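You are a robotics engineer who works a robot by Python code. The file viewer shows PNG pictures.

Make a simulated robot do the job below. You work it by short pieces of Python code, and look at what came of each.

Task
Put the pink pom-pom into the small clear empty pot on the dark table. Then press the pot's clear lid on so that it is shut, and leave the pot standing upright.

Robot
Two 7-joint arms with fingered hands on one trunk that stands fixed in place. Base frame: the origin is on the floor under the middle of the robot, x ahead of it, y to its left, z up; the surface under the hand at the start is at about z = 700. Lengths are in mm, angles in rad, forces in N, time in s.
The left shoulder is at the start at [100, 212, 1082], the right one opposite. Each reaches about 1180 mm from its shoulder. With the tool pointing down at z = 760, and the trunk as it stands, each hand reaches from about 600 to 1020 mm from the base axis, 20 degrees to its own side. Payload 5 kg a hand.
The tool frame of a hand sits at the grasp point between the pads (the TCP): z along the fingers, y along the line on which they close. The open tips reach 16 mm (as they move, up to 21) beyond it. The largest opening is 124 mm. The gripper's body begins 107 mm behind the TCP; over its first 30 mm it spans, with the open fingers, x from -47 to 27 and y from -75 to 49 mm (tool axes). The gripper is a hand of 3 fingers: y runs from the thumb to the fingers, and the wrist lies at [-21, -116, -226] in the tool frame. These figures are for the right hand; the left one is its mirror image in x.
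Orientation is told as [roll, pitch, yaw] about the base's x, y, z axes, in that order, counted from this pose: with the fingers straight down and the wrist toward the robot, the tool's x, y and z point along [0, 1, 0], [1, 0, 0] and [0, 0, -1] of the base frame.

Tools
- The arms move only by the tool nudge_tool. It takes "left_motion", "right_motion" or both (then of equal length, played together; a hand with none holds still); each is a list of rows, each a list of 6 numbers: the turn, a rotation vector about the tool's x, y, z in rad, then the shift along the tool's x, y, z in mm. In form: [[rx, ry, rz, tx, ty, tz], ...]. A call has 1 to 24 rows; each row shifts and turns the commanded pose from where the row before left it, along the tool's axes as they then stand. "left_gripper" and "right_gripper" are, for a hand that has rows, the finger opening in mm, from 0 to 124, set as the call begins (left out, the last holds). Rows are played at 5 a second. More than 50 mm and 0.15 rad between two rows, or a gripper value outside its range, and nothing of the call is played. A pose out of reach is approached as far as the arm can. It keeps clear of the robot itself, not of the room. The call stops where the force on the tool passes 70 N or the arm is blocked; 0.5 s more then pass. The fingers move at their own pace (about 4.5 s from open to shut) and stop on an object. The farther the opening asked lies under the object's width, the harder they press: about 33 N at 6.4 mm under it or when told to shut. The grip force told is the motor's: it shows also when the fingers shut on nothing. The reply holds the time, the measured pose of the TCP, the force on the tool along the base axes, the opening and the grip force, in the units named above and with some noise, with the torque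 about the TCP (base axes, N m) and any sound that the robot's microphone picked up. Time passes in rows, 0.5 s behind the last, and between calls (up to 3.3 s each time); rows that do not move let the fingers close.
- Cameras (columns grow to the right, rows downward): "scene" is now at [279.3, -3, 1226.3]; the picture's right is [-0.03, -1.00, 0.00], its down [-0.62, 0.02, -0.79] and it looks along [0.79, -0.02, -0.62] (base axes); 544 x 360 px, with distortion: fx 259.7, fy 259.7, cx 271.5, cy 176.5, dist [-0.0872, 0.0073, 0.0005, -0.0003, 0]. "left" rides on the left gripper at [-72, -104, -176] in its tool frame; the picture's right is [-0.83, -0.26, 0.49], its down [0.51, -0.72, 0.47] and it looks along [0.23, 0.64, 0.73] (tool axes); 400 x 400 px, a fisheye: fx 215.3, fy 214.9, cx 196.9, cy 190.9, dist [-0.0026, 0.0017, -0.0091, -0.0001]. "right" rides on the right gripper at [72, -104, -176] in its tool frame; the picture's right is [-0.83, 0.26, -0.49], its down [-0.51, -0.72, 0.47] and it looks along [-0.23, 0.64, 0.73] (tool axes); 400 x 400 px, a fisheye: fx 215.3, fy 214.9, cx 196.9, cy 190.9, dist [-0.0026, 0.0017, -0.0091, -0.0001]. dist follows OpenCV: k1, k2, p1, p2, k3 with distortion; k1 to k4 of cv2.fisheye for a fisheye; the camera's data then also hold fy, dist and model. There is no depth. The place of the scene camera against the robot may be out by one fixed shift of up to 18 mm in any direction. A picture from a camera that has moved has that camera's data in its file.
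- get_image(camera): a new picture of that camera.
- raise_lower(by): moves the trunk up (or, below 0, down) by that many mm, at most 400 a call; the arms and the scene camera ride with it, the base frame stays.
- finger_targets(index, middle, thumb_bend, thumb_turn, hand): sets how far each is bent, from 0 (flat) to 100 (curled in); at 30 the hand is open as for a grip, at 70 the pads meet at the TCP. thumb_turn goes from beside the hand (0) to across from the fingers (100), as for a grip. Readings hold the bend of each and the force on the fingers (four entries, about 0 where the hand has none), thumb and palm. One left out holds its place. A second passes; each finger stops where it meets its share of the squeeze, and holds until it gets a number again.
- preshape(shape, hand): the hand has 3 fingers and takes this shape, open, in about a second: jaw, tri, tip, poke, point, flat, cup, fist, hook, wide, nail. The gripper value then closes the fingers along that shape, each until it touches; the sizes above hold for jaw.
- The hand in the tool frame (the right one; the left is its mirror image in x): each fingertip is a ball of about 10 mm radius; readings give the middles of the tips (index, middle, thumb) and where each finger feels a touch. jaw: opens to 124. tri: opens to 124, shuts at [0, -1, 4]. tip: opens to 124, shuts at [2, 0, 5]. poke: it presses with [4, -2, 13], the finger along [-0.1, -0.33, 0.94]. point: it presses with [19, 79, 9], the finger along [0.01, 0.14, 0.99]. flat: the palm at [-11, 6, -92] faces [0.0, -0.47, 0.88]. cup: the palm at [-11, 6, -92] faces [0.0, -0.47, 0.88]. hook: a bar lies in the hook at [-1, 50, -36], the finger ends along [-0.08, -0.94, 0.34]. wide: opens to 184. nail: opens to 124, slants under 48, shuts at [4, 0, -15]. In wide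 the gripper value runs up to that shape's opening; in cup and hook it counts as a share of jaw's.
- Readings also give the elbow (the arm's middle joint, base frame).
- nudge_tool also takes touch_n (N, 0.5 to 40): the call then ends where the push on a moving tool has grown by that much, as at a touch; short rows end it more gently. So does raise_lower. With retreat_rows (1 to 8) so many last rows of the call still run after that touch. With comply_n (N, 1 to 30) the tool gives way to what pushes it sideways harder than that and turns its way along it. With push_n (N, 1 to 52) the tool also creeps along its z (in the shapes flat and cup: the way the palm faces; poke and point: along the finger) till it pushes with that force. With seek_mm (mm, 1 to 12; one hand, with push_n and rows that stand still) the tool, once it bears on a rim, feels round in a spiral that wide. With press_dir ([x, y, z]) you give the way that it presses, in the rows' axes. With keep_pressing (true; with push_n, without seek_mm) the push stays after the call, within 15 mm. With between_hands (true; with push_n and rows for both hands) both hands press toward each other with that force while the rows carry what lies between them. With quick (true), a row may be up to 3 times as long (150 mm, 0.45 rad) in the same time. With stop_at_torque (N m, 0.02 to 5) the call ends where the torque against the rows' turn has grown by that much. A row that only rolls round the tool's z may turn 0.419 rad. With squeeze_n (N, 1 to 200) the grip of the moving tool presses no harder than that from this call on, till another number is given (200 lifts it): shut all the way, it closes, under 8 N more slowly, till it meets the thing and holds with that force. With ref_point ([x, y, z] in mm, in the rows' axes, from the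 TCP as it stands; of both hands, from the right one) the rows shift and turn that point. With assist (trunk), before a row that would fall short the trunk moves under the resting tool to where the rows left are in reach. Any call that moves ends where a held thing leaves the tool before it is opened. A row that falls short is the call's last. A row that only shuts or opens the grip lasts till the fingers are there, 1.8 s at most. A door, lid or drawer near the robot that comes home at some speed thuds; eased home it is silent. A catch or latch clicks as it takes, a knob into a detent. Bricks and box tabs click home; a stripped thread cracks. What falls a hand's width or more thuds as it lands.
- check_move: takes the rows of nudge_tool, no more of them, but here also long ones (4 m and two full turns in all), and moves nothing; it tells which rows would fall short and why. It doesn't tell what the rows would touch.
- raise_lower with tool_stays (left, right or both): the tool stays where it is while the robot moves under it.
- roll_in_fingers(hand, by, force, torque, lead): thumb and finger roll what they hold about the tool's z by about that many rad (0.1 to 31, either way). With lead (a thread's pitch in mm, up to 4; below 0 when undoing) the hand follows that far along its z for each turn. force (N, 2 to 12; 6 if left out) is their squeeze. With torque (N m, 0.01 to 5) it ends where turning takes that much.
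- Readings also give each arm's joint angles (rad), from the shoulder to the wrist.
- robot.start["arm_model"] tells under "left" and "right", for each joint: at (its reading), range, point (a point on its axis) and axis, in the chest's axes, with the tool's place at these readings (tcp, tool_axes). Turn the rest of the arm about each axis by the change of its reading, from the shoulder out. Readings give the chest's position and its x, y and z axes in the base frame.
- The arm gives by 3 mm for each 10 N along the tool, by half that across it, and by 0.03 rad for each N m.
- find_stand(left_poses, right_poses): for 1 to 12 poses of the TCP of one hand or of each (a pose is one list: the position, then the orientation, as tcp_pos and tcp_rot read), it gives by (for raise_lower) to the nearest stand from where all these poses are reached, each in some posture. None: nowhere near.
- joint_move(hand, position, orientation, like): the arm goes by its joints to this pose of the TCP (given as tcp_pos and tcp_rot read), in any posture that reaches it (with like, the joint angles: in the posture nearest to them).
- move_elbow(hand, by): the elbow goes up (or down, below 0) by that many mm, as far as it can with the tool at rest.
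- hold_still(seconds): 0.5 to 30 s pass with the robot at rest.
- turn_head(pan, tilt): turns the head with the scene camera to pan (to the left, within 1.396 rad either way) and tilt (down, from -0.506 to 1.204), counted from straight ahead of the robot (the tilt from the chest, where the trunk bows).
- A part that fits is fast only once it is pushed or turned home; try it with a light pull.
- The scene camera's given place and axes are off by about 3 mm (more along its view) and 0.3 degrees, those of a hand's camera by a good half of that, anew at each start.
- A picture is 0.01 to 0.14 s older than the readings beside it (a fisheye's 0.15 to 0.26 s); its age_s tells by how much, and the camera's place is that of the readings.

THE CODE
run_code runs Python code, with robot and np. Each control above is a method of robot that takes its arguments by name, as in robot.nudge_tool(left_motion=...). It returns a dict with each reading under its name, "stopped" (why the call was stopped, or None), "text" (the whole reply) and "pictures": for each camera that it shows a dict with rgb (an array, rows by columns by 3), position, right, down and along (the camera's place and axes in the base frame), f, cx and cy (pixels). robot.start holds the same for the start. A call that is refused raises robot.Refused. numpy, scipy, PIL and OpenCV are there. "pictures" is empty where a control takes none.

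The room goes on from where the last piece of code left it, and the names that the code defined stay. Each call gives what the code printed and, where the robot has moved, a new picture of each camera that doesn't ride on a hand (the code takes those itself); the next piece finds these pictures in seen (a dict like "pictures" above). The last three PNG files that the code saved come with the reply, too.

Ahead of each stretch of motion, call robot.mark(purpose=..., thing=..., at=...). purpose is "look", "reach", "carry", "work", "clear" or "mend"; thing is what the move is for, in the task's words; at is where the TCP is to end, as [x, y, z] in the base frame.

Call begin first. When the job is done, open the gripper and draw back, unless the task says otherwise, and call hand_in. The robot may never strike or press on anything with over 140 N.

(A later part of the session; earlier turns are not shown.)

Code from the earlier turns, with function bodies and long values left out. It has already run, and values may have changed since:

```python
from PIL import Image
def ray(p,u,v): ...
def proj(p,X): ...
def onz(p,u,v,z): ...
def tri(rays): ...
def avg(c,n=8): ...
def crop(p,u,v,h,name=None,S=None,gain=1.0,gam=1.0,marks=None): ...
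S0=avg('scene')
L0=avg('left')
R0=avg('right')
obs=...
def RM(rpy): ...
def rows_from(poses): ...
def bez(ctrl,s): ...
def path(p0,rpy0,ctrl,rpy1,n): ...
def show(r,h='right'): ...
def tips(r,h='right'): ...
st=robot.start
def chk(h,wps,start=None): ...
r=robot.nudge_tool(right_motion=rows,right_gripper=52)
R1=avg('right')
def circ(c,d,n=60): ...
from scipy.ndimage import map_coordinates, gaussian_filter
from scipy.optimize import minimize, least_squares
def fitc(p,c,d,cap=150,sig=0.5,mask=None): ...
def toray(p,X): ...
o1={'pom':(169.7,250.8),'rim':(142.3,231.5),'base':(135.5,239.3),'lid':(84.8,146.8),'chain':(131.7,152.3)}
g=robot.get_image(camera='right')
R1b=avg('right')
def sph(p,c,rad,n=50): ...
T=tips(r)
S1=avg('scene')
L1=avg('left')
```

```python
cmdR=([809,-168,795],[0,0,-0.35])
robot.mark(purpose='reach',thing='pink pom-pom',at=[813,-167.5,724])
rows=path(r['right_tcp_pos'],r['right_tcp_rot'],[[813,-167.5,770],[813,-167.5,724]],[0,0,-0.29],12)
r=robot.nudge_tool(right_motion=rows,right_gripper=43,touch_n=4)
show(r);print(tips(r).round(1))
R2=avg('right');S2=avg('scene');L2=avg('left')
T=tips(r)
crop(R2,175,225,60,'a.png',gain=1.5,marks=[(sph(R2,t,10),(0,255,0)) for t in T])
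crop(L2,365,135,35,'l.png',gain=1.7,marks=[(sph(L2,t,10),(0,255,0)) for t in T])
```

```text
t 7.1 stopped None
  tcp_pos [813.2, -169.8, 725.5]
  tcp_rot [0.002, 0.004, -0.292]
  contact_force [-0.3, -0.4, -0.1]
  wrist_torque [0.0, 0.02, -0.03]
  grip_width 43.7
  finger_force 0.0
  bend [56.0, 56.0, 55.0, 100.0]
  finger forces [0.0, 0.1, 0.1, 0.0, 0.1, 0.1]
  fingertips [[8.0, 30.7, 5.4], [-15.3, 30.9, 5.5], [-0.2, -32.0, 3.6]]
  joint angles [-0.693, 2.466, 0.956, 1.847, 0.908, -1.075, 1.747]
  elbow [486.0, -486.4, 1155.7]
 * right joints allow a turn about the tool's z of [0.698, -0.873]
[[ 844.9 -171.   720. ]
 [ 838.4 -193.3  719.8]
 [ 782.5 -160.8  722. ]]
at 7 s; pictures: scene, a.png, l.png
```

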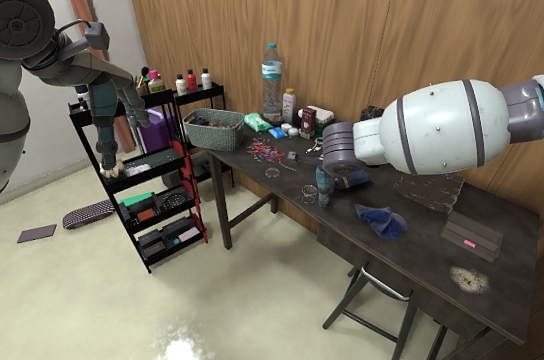

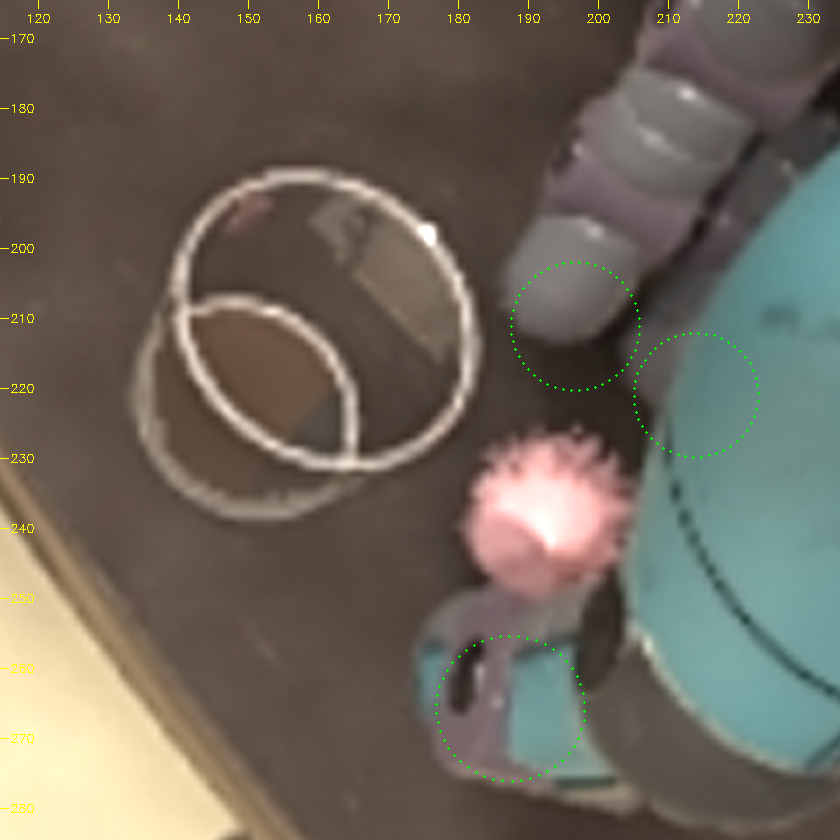

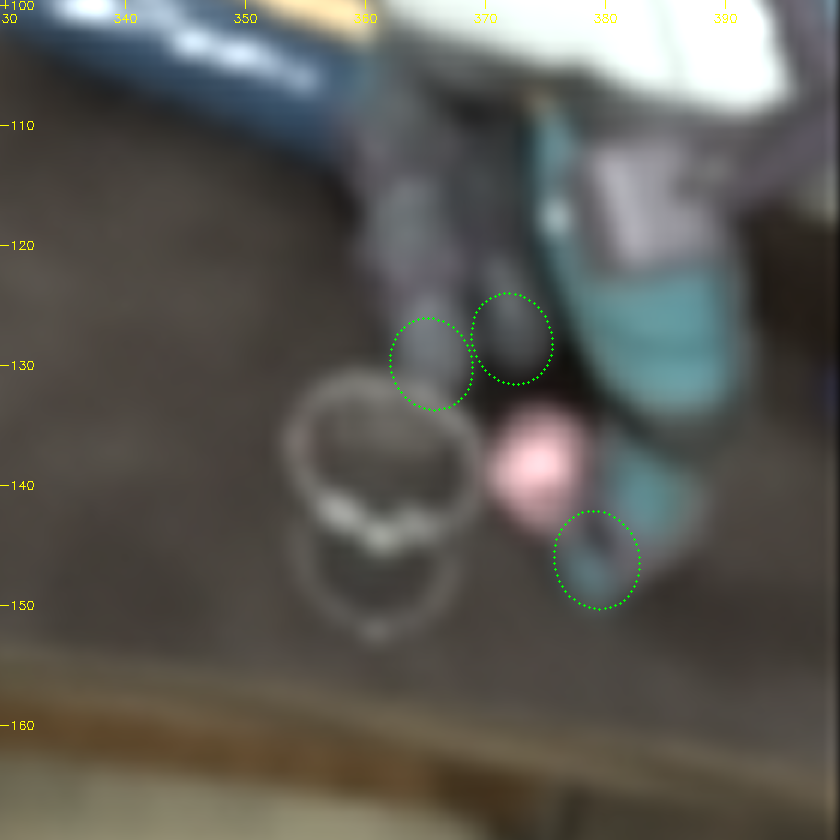

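```python
o2={'rim':(161,210),'base':(149.5,222.7),'pom':(192.7,238.3)}
o2['lid']=tuple(proj(R2,[946,-27.4,713])[0])
for k,z,d in [('rim',742,40),('base',708,33),('lid',713,43)]:
    rs=[]
    for p,uv in [(L0,obs[k][1]),(R0,obs[k][2]),(R1,o1[k]),(R2,o2[k])]:
        c,dd,sc=fitc(p,onz(p,*uv,z),d); print(k,c.round(1),round(dd,1),round(sc)); rs.append(toray(p,c))
    print(tri(rs),tri(rs[2:]))
print(onz(R2,*o2['pom'],718),tri([ray(R2,*o2['pom']),ray(R1,*o1['pom'])]),tri([ray(R2,*o2['pom']),ray(L0,*obs['pom'][1]),ray(R0,*obs['pom'][2])]))
print(proj(R2,[[808.4,-171.5,718.5]]))
crop(R2,*o2['lid'],22,'b.png',gain=1.5)
crop(S2,322,190,25,'s.png',gain=1.7,marks=[(sph(S2,t,10),(0,255,0)) for t in T])
```

```text
rim [ 819.6 -126.9  742. ] 40.0 76
rim [ 820.6 -125.4  742. ] 39.7 93
rim [ 825.8 -125.3  742. ] 39.8 110
rim [ 823.7 -123.5  742. ] 39.5 118
(array([ 822.54402814, -125.15121614,  741.99713772]), [3.4, 1.5, 3.0, 2.0]) (array([ 831.8521707 , -128.94933802,  726.88520497]), [0.5, 0.5])
base [ 819.5 -125.7  708. ] 31.5 61
base [ 820.5 -125.4  708. ] 33.6 82
base [ 826.4 -125.7  708. ] 32.5 97
base [ 824.4 -123.9  708. ] 32.5 99
(array([ 823.3293681 , -125.29827291,  706.99227766]), [3.4, 1.8, 3.3, 1.9]) (array([ 833.72146769, -130.13199356,  687.18162754]), [0.6, 0.6])
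lid [944.8 -27.1 713. ] 42.0 73
lid [943.6 -27.3 713. ] 41.9 96
lid [949.7 -27.9 713. ] 42.8 109
lid [945.7 -25.7 713. ] 42.3 107
(array([945.80040585, -26.9426409 , 713.27329994]), [0.9, 1.7, 3.1, 1.3]) (array([956.02926123, -25.18410687, 704.47099077]), [1.7, 1.7])
[ 813.36163577 -167.74289894  718.        ] (array([ 819.01077546, -175.32354767,  704.08491118]), [0.3, 0.3]) (array([ 811.17414424, -170.55729652,  716.5363687 ]), [3.5, 3.2, 0.3])
[[196.07324988 243.3092298 ]]
at 7 s; pictures: b.png, s.png
```

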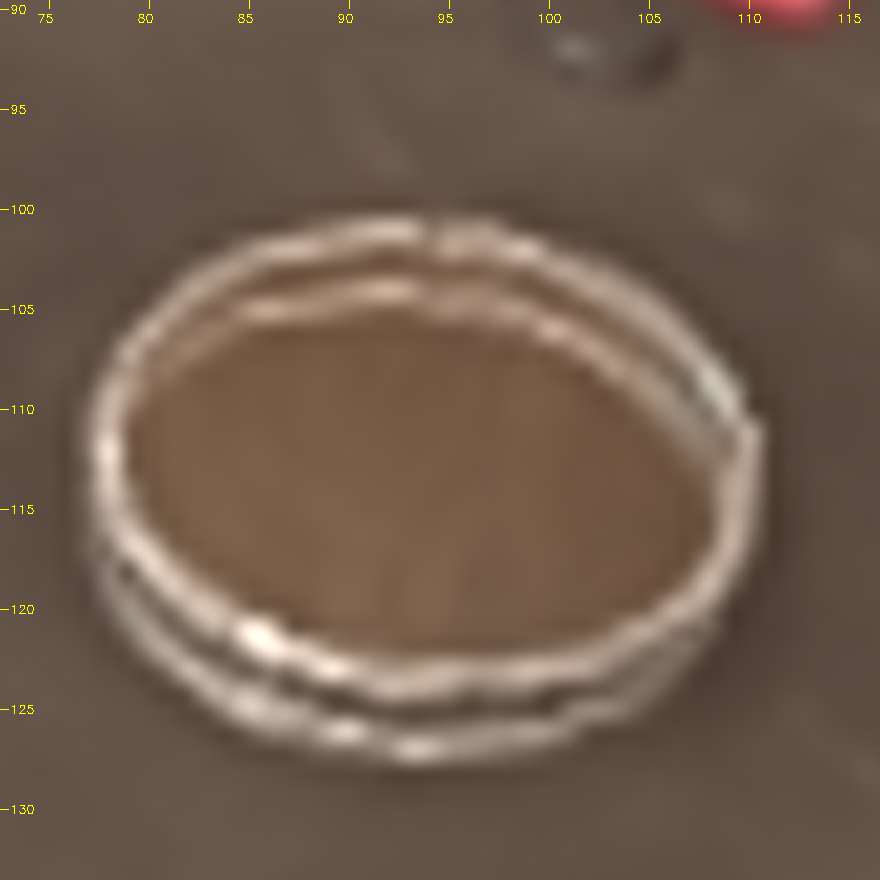

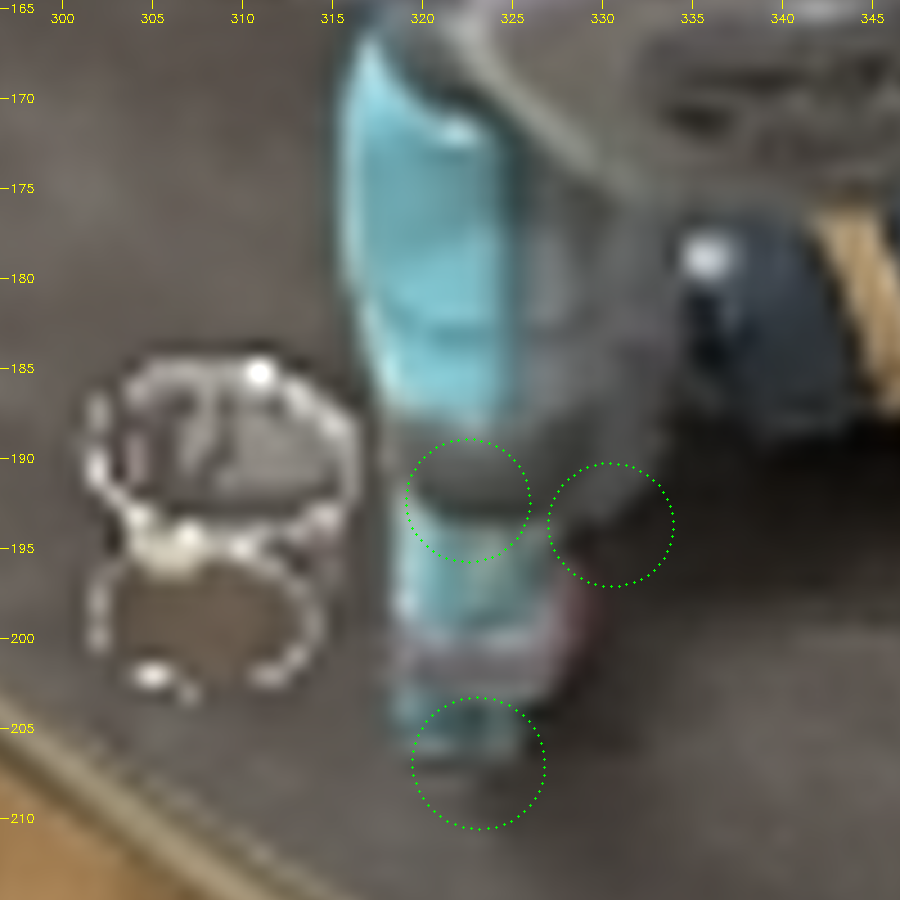

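```python
robot.mark(purpose='reach',thing='pink pom-pom',at=[813.5,-167,723])
rows=[[0,0,0,1.5,-0.3,1.2]]*2+[[0]*6]*6
r=robot.nudge_tool(right_motion=rows,right_gripper=8,squeeze_n=5)
show(r);print(tips(r).round(1))
R3=avg('right');L3=avg('left')
T=tips(r)
crop(R3,175,225,60,'a.png',gain=1.5)
crop(L3,365,135,35,'l.png',gain=1.7)
```

```text
t 9.2 stopped None
  tcp_pos [812.4, -167.2, 721.7]
  tcp_rot [0.002, 0.004, -0.292]
  contact_force [0.3, -0.8, -0.1]
  wrist_torque [0.01, 0.01, 0.0]
  grip_width 7.8
  finger_force 3.1
  bend [70.0, 69.0, 67.0, 100.0]
  finger forces [0.0, 0.0, 0.0, 0.0, 0.0, 0.1]
  fingertips [[8.1, 10.1, 3.7], [-16.6, 11.6, 3.8], [0.8, -12.5, 3.5]]
  joint angles [-0.698, 2.473, 0.956, 1.845, 0.904, -1.075, 1.754]
  elbow [484.8, -485.7, 1155.1]
 * left_mean force [0.14, -0.22, 0.03]
 * right_mean force [0.17, 0.15, 0.2]
 * right joints allow a turn about the tool's z of [0.698, -0.873]
[[ 824.4 -162.3  718. ]
 [ 818.7 -186.4  717.8]
 [ 800.6 -162.8  718.3]]
at 9 s; pictures: scene, a.png, l.png
```

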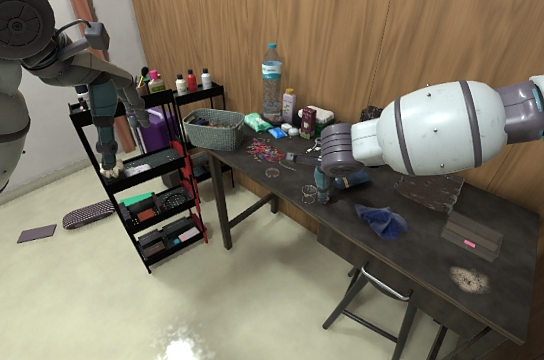

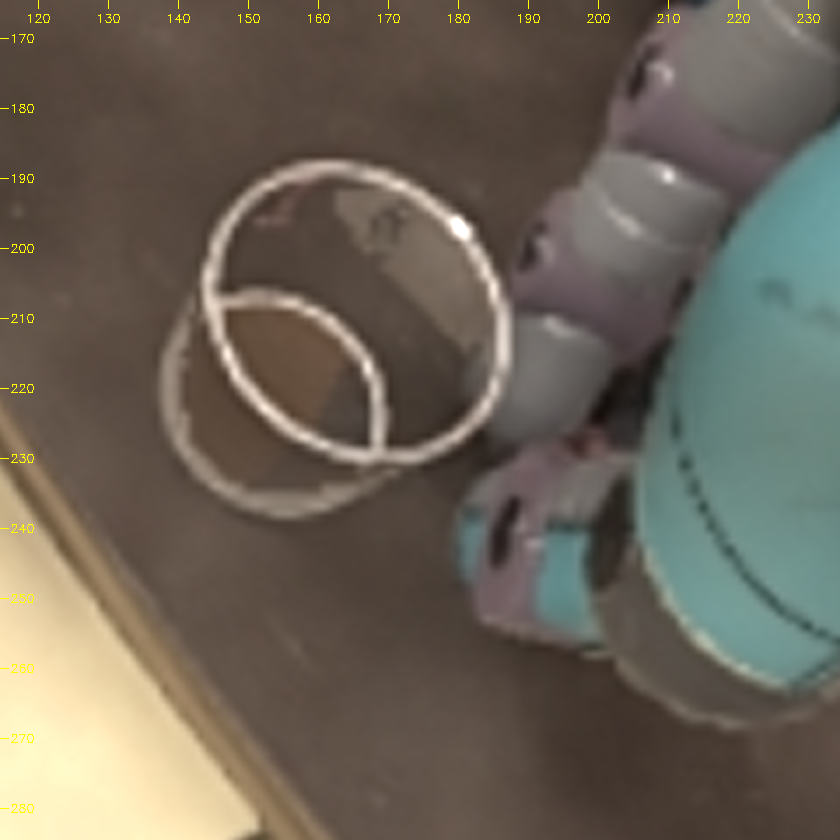

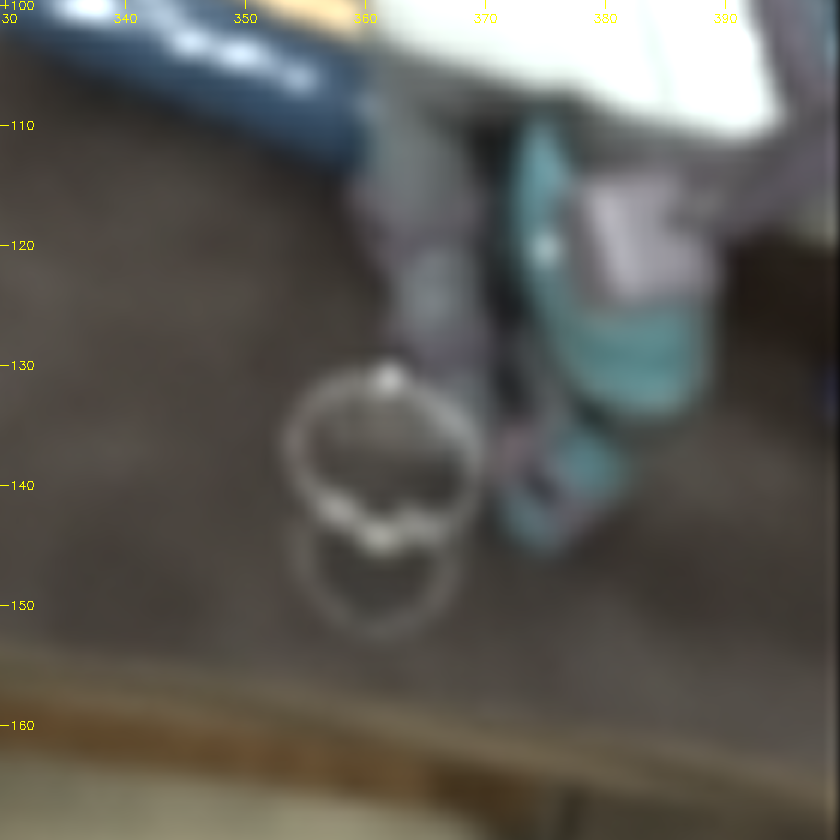

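```python
robot.mark(purpose='carry',thing='pink pom-pom',at=[823,-123,763])
rows=path([813,-167,723],[0,0,-0.29],[[813,-167,752],[814,-163,769]],[0,0,-0.29],6)
r=robot.nudge_tool(right_motion=rows)
show(r);print(tips(r).round(1))
R4=avg('right');L4=avg('left');S4=avg('scene')
crop(R4,175,235,60,'a.png',gain=1.5)
crop(L4,365,130,35,'l.png',gain=1.7)
crop(S4,322,185,25,'s.png',gain=1.7)
```

```text
t 10.8 stopped None
  tcp_pos [814.7, -164.4, 769.0]
  tcp_rot [0.005, 0.004, -0.293]
  contact_force [-0.2, 0.8, 0.2]
  wrist_torque [-0.01, 0.03, 0.0]
  grip_width 6.3
  finger_force 0.1
  bend [69.0, 69.0, 67.0, 100.0]
  finger forces [0.0, 0.1, 0.0, 0.1, 0.1, 0.0]
  fingertips [[7.3, 11.2, 5.0], [-16.3, 11.5, 5.1], [-1.1, -14.3, 2.7]]
  joint angles [-0.695, 2.436, 1.059, 1.861, 0.955, -1.15, 1.67]
  elbow [476.2, -498.5, 1158.4]
 * right joints allow a turn about the tool's z of [0.698, -2.443]
[[ 827.5 -160.6  764. ]
 [ 821.  -183.3  763.8]
 [ 800.7 -161.3  766.4]]
at 11 s; pictures: scene, a.png, l.png, s.png
```

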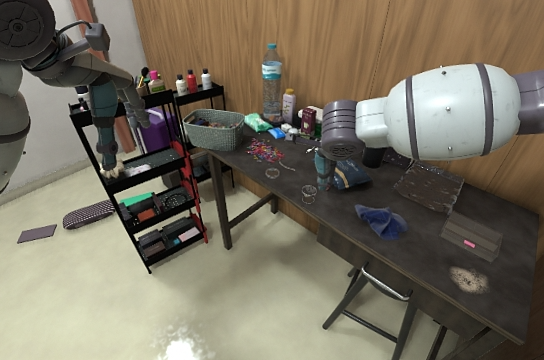

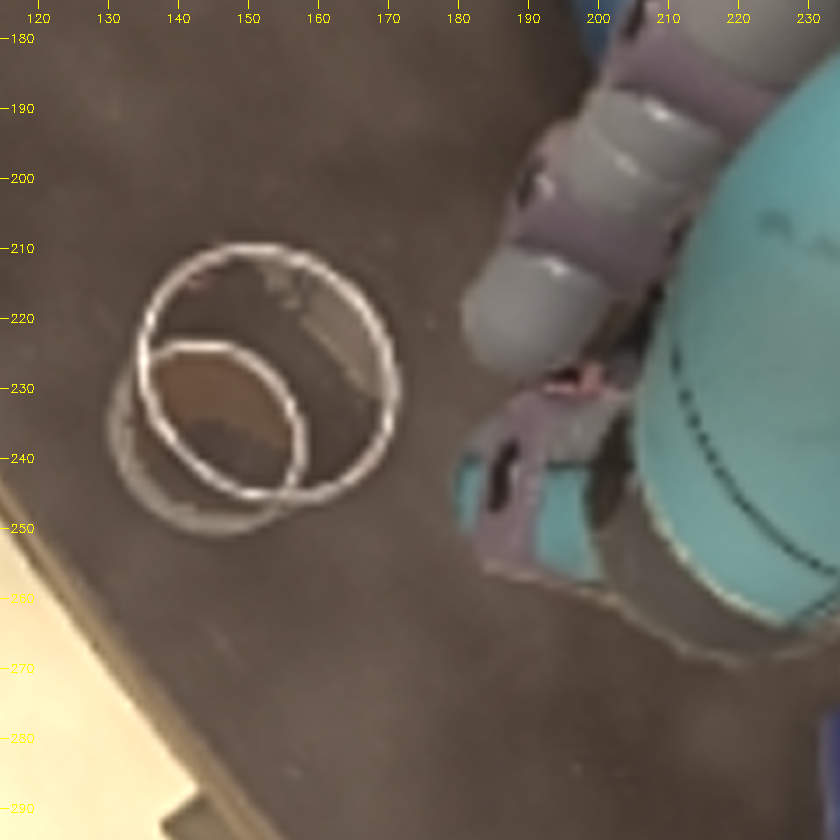

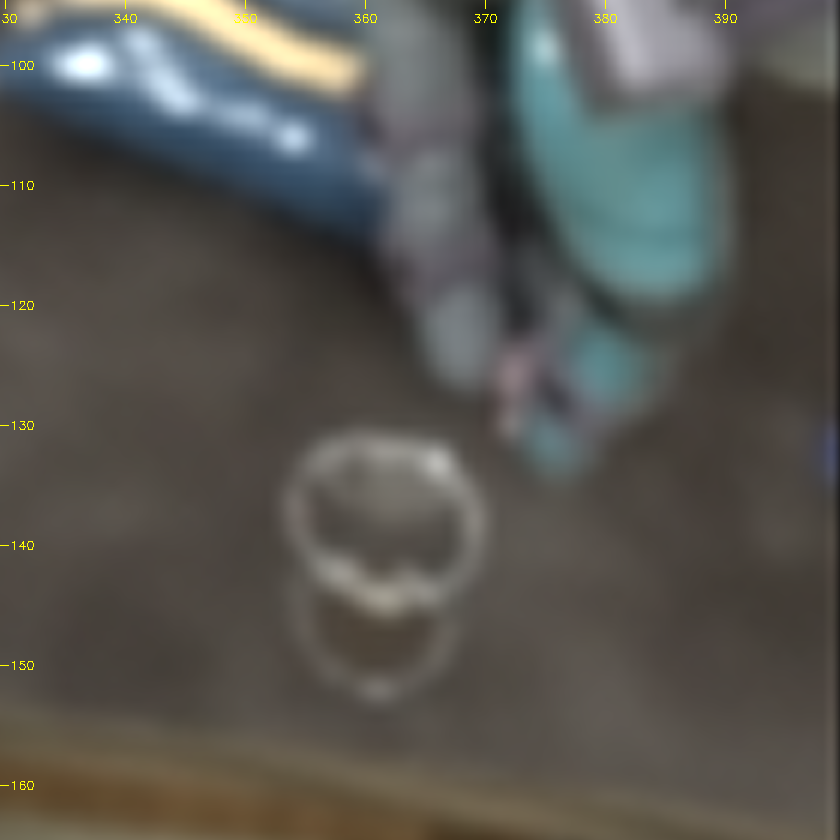

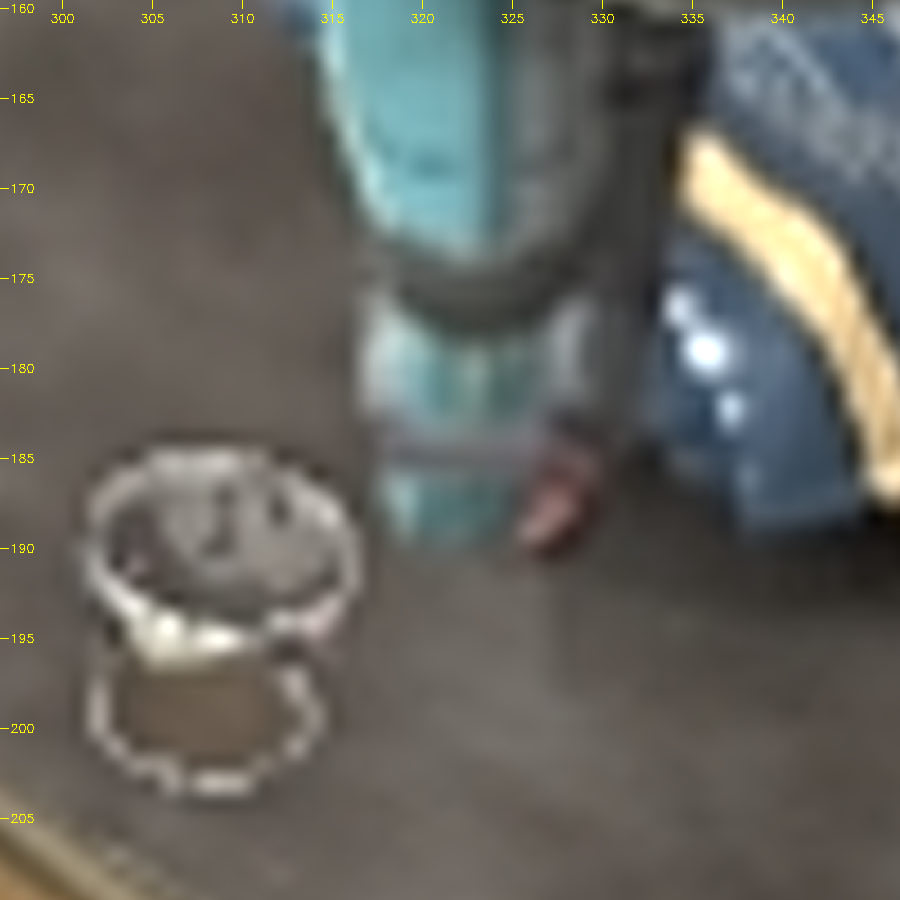

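```python
robot.mark(purpose='carry',thing='pink pom-pom',at=[824,-115.5,761])
rows=path([814.4,-163.7,769],[0,0,-0.29],[[822,-122,771],[824,-115.5,761]],[0,0,-0.29],6)
r=robot.nudge_tool(right_motion=rows)
show(r);print(tips(r).round(1))
R5=avg('right');L5=avg('left');S5=avg('scene')
crop(R5,195,240,40,'a.png',gain=1.5)
crop(L5,362,132,25,'l.png',gain=1.7)
crop(S5,310,187,22,'s.png',gain=1.7)
```

```text
t 12.5 stopped None
  tcp_pos [823.2, -114.5, 760.4]
  tcp_rot [0.005, 0.004, -0.293]
  contact_force [0.0, -0.5, -0.5]
  wrist_torque [0.03, -0.04, -0.01]
  grip_width 6.3
  finger_force 0.7
  bend [69.0, 69.0, 67.0, 100.0]
  finger forces [0.0, 0.0, 0.0, 0.0, 0.0, 0.1]
  fingertips [[7.3, 11.2, 5.0], [-16.3, 11.5, 5.1], [-1.1, -14.3, 2.7]]
  joint angles [-0.744, 2.525, 1.107, 1.813, 0.953, -1.192, 1.703]
  elbow [504.7, -463.9, 1146.0]
 * right joints allow a turn about the tool's z of [0.349, -2.269]
[[ 836.  -110.7  755.4]
 [ 829.5 -133.4  755.2]
 [ 809.2 -111.4  757.8]]
at 12 s; pictures: scene, a.png, l.png, s.png
```

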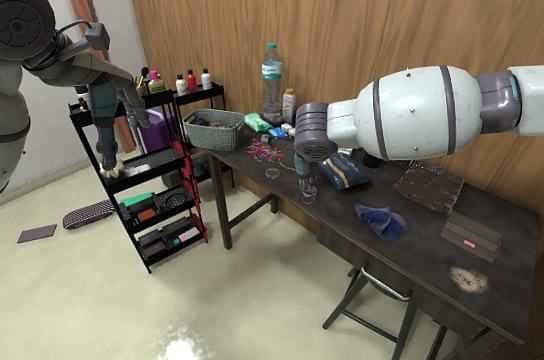

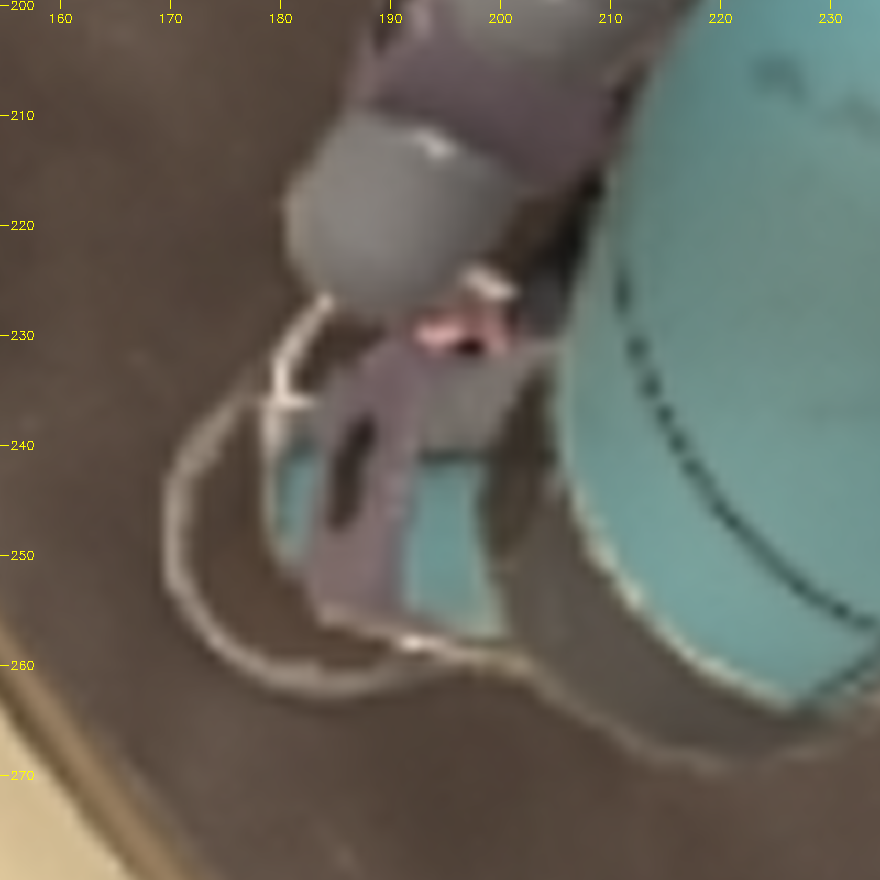

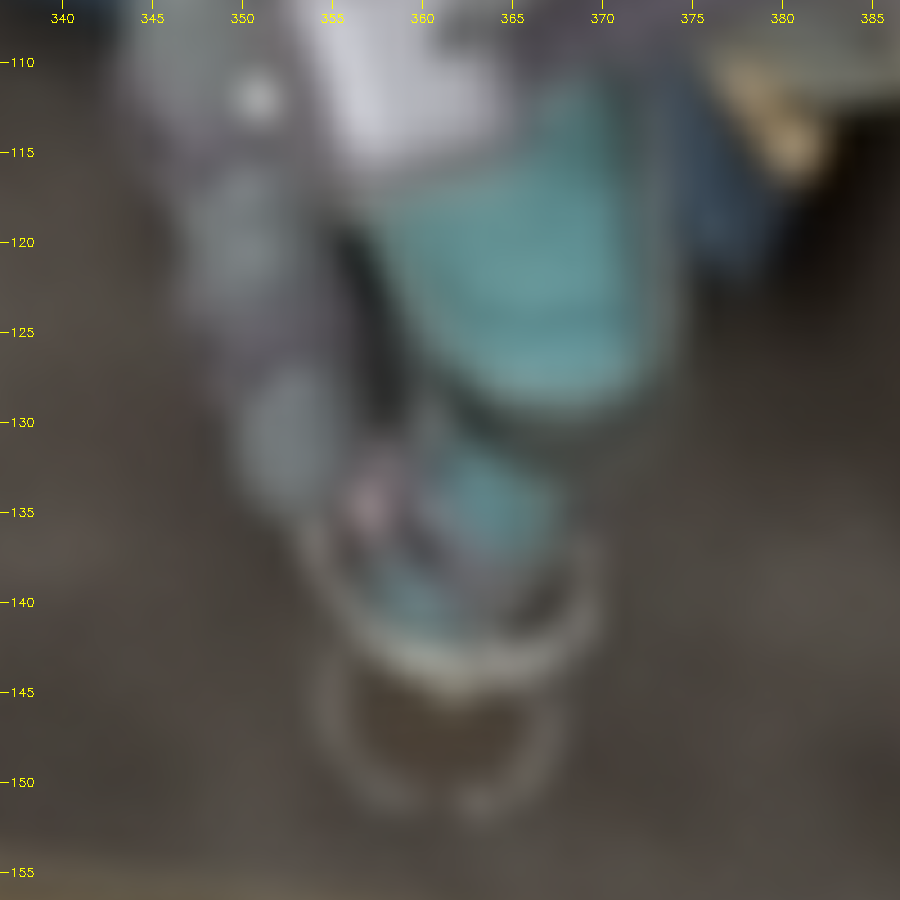

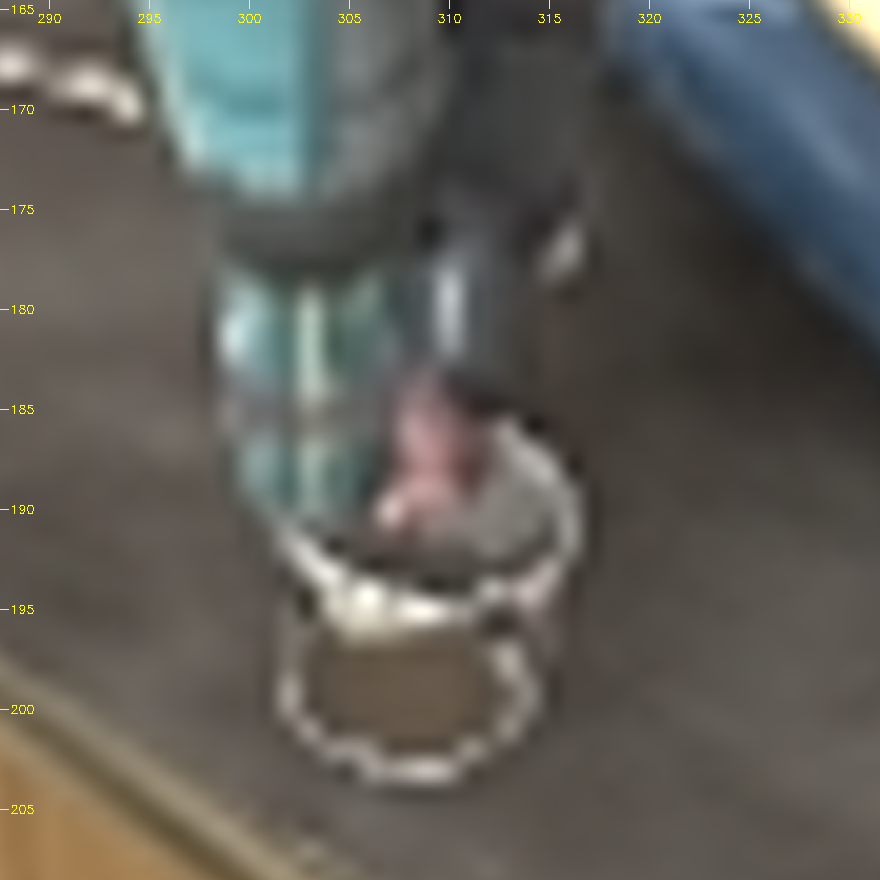

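```python
robot.mark(purpose='carry',thing='pink pom-pom',at=[823,-119.5,760.5])
r=robot.nudge_tool(right_motion=[[0,0,0,-2,0,0]]*2)
print(r['right_tcp_pos'],r['right_contact_force'])
robot.mark(purpose='clear',thing='pink pom-pom',at=[823,-119.5,760.5])
r=robot.nudge_tool(right_motion=[[0]*6]*4,right_gripper=40)
show(r);print(tips(r).round(1))
R6=avg('right');L6=avg('left');S6=avg('scene')
crop(R6,195,240,40,'a.png',gain=1.5)
crop(L6,362,132,25,'l.png',gain=1.7)
crop(S6,310,187,22,'s.png',gain=1.7)
```

```text
[821.0, -119.1, 759.0] [0.0, -0.2, -0.1]
t 14.8 stopped None
  tcp_pos [820.9, -119.2, 759.1]
  tcp_rot [0.005, 0.004, -0.29]
  contact_force [0.7, 0.1, -1.4]
  wrist_torque [0.0, -0.02, 0.0]
  grip_width 40.0
  finger_force 0.1
  bend [57.0, 57.0, 57.0, 100.0]
  finger forces [0.0, 0.0, 0.0, 0.0, 0.0, 0.0]
  fingertips [[7.3, 29.5, 4.6], [-15.2, 29.2, 5.2], [0.2, -30.8, 2.2]]
  joint angles [-0.742, 2.515, 1.103, 1.82, 0.951, -1.189, 1.703]
  elbow [500.3, -463.6, 1146.2]
 * left_mean force [-0.1, 0.0, 0.36]
 * right_mean force [-0.1, -0.08, -0.01]
 * right joints allow a turn about the tool's z of [0.349, -2.269]
[[ 851.2 -120.6  754.4]
 [ 844.5 -142.1  753.7]
 [ 791.4 -110.2  757. ]]
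at 15 s; pictures: scene, a.png, l.png, s.png
```

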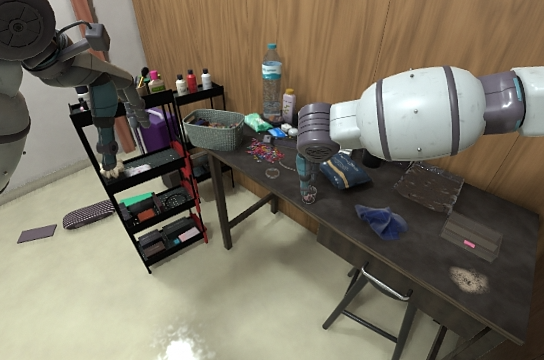

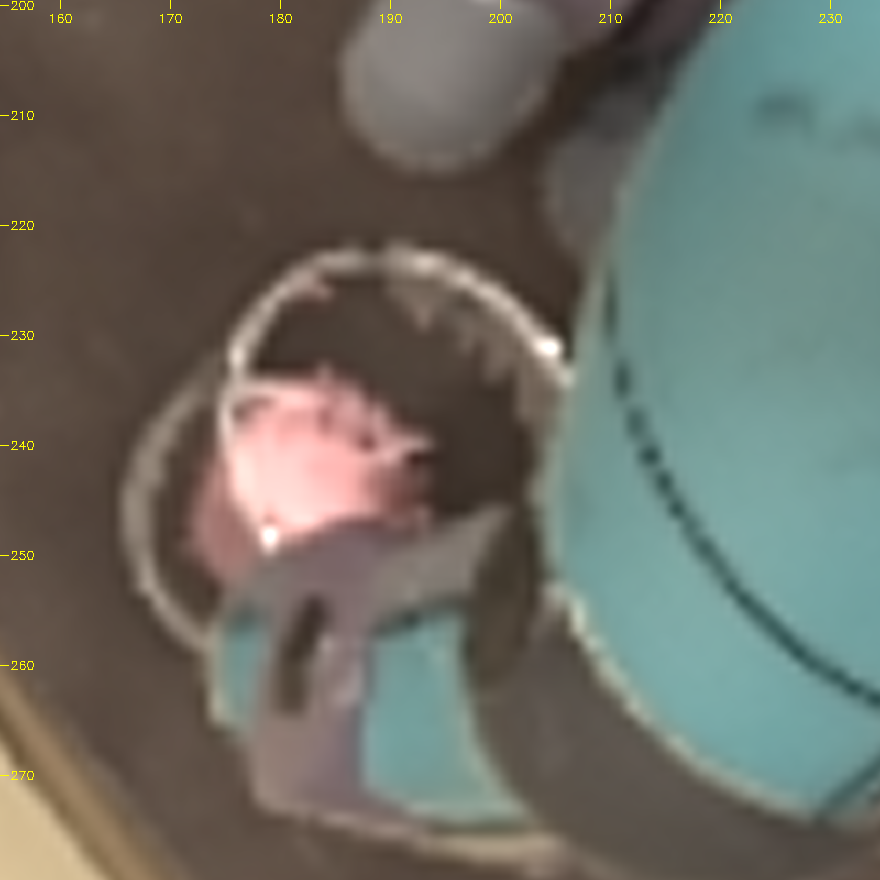

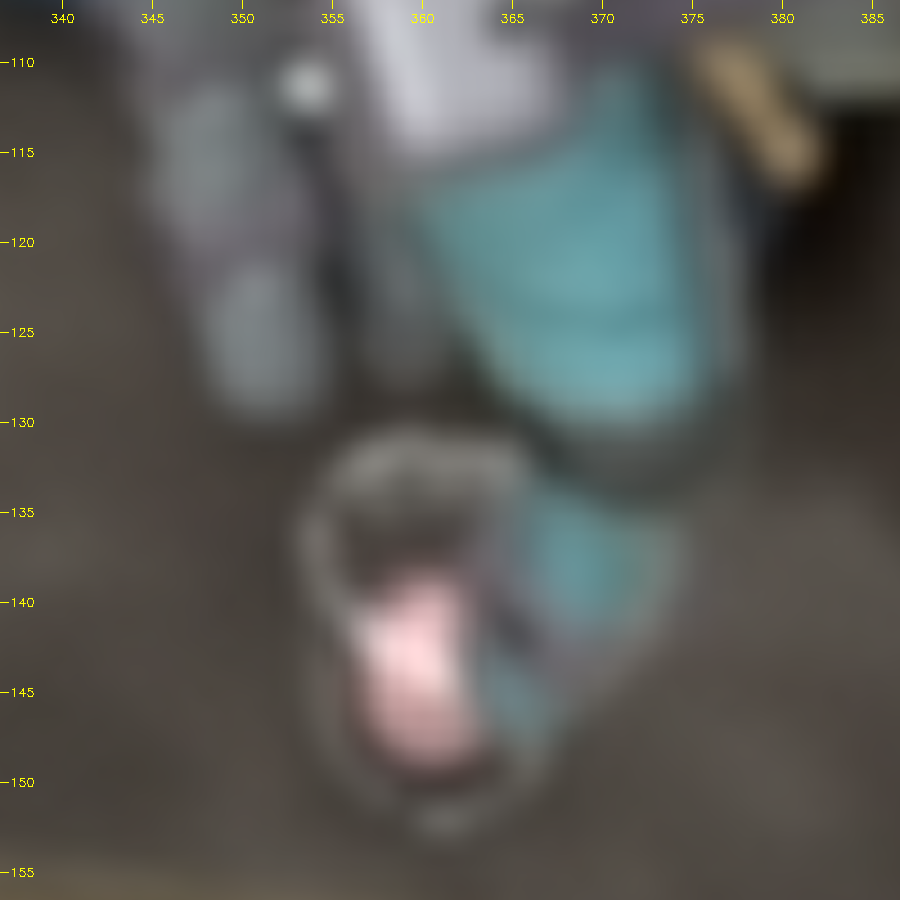

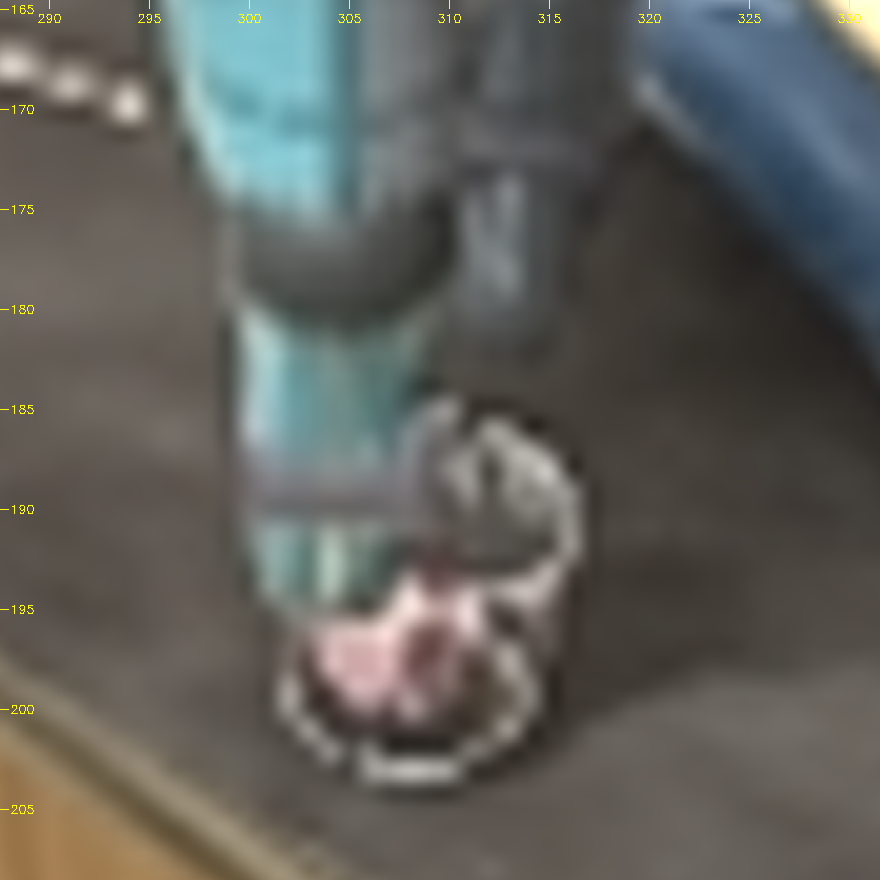

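```python
for uv in [(131.7,152.3),(122,145),(114,135),(110.5,126),(112,118.5)]:
    X=onz(R1,*uv,710);print('chain',X.round(1),np.linalg.norm(X[:2]-[949.7,-27.9]).round(1))
for n,uv in [('cup',(372,163)),('cloth',(382,222)),('tray',(428,190)),('tray',(393,190)),('box',(470,245))]:
    print(n,onz(S0,*uv,712).round(0))
rowsR=path([821.5,-119.2,759.5],[0,0,-0.29],[[821,-119,850],[790,-280,830],[780,-370,795]],[0,0,0],18)
rowsL=path(st['left_tcp_pos'],st['left_tcp_rot'],[[830,170,960],[945,-20,880],[944,-29,770]],[0,-0.025,-0.6],18)
print(np.abs(np.array(rowsL)).max(0),np.linalg.norm(np.array(rowsL)[:,3:],axis=1).max())
print(robot.check_move(left_motion=rowsL,right_motion=rowsR)['text'])
```

```text
chain [ 964.5 -102.6  710. ] 76.1
chain [973.7 -84.5 710. ] 61.4
chain [990.  -67.2 710. ] 56.3
chain [1008.   -56.7  710. ] 65.0
chain [1027.3  -54.7  710. ] 82.1
cup [1001. -376.  712.]
cloth [ 730. -312.  712.]
tray [ 853. -508.  712.]
tray [ 857. -394.  712.]
box [ 641. -514.  712.]
[2.02067419e-03 6.78353382e-04 5.21780898e-02 2.08175540e+01
 3.09192135e+01 2.25280653e+01] 40.495164589535285
every row is in reach
left fingertips at the last pose, as now bent (base frame): [[997.0, -77.0, 768.0], [1011.0, -56.0, 767.0], [884.0, 11.0, 766.0]]
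right fingertips at the last pose, as now bent (base frame): [[809.0, -361.0, 790.0], [809.0, -385.0, 790.0], [749.0, -368.0, 792.0]]
at 15 s; pictures: scene
```

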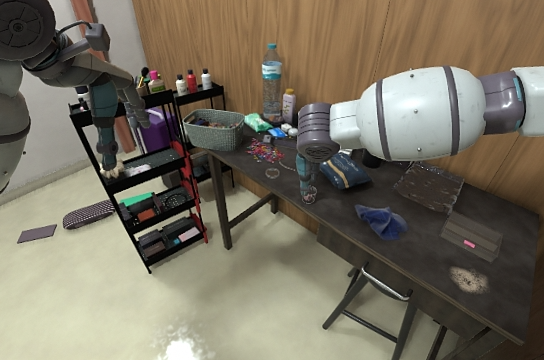

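```python
robot.mark(purpose='clear',thing='small clear pot',at=[780,-370,795])
rowsR=path([821.5,-119.2,759.5],[0,0,-0.29],[[821,-119,850],[790,-280,830],[780,-370,795]],[0,0,0],12)
r=robot.nudge_tool(right_motion=rowsR)
show(r)
robot.mark(purpose='reach',thing="pot's clear lid",at=[944,-29,722])
rowsL=path(st['left_tcp_pos'],st['left_tcp_rot'],[[830,170,960],[945,-20,880],[944,-29,755]],[0,-0.025,-0.6],18)
r=robot.nudge_tool(left_motion=rowsL,left_gripper=60)
show(r,'left');print(tips(r,'left').round(1))
```

```text
t 17.7 stopped None
  tcp_pos [778.4, -369.4, 795.1]
  tcp_rot [0.002, 0.003, -0.007]
  contact_force [-0.6, -0.9, -0.9]
  wrist_torque [0.01, 0.01, 0.02]
  grip_width 40.0
  finger_force 0.0
  bend [57.0, 57.0, 57.0, 100.0]
  finger forces [0.1, 0.0, 0.0, 0.1, 0.0, 0.0]
  fingertips [[7.3, 29.5, 4.6], [-15.2, 29.2, 5.2], [0.2, -30.8, 2.2]]
  joint angles [-0.599, 1.99, 1.018, 1.897, 1.084, -0.857, 0.974]
  elbow [316.6, -635.7, 1135.4]
 * right joints allow a turn about the tool's z of [2.269, -3.491]
t 21.7 stopped None
  tcp_pos [942.4, -29.3, 756.4]
  tcp_rot [0.004, -0.021, -0.596]
  contact_force [0.2, -0.7, -0.3]
  wrist_torque [0.03, 0.0, 0.0]
  grip_width 59.7
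  finger_force 0.0
  bend [50.0, 51.0, 50.0, 100.0]
  finger forces [0.0, 0.0, 0.0, 0.0, 0.0, 0.1]
  fingertips [[-8.3, 39.7, 4.8], [14.7, 40.0, 5.0], [-0.2, -40.8, 2.6]]
  joint angles [1.667, 0.272, -0.848, 1.297, 0.806, -1.223, 0.119]
  elbow [513.4, 316.9, 859.6]
 * left joints allow a turn about the tool's z of [1.396, -1.92]
[[970.7 -58.5 752.4]
 [983.8 -39.6 752.3]
 [908.6  -6.6 752.9]]
at 22 s; pictures: scene
```

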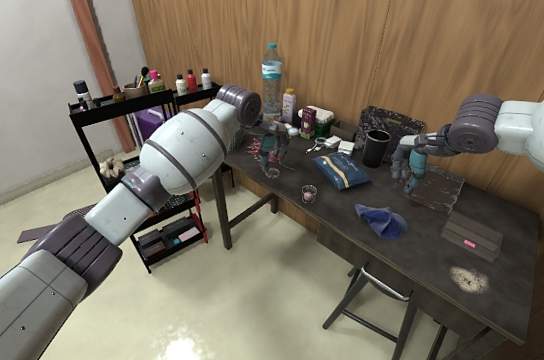

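```python
R7=avg('right');L7=avg('left');S7=avg('scene')
Image.fromarray(L7['rgb'].astype(np.uint8)).resize((1000,1000),Image.BICUBIC).save('l.png')
Image.fromarray(R7['rgb'].astype(np.uint8)).resize((1000,1000),Image.BICUBIC).save('r.png')
T=tips(r,'left')
crop(L7,205,240,55,'a.png',gain=1.6,marks=[(sph(L7,t,10),(0,255,0)) for t in T])
```

```text
at 22 s; pictures: l.png, r.png, a.png
```

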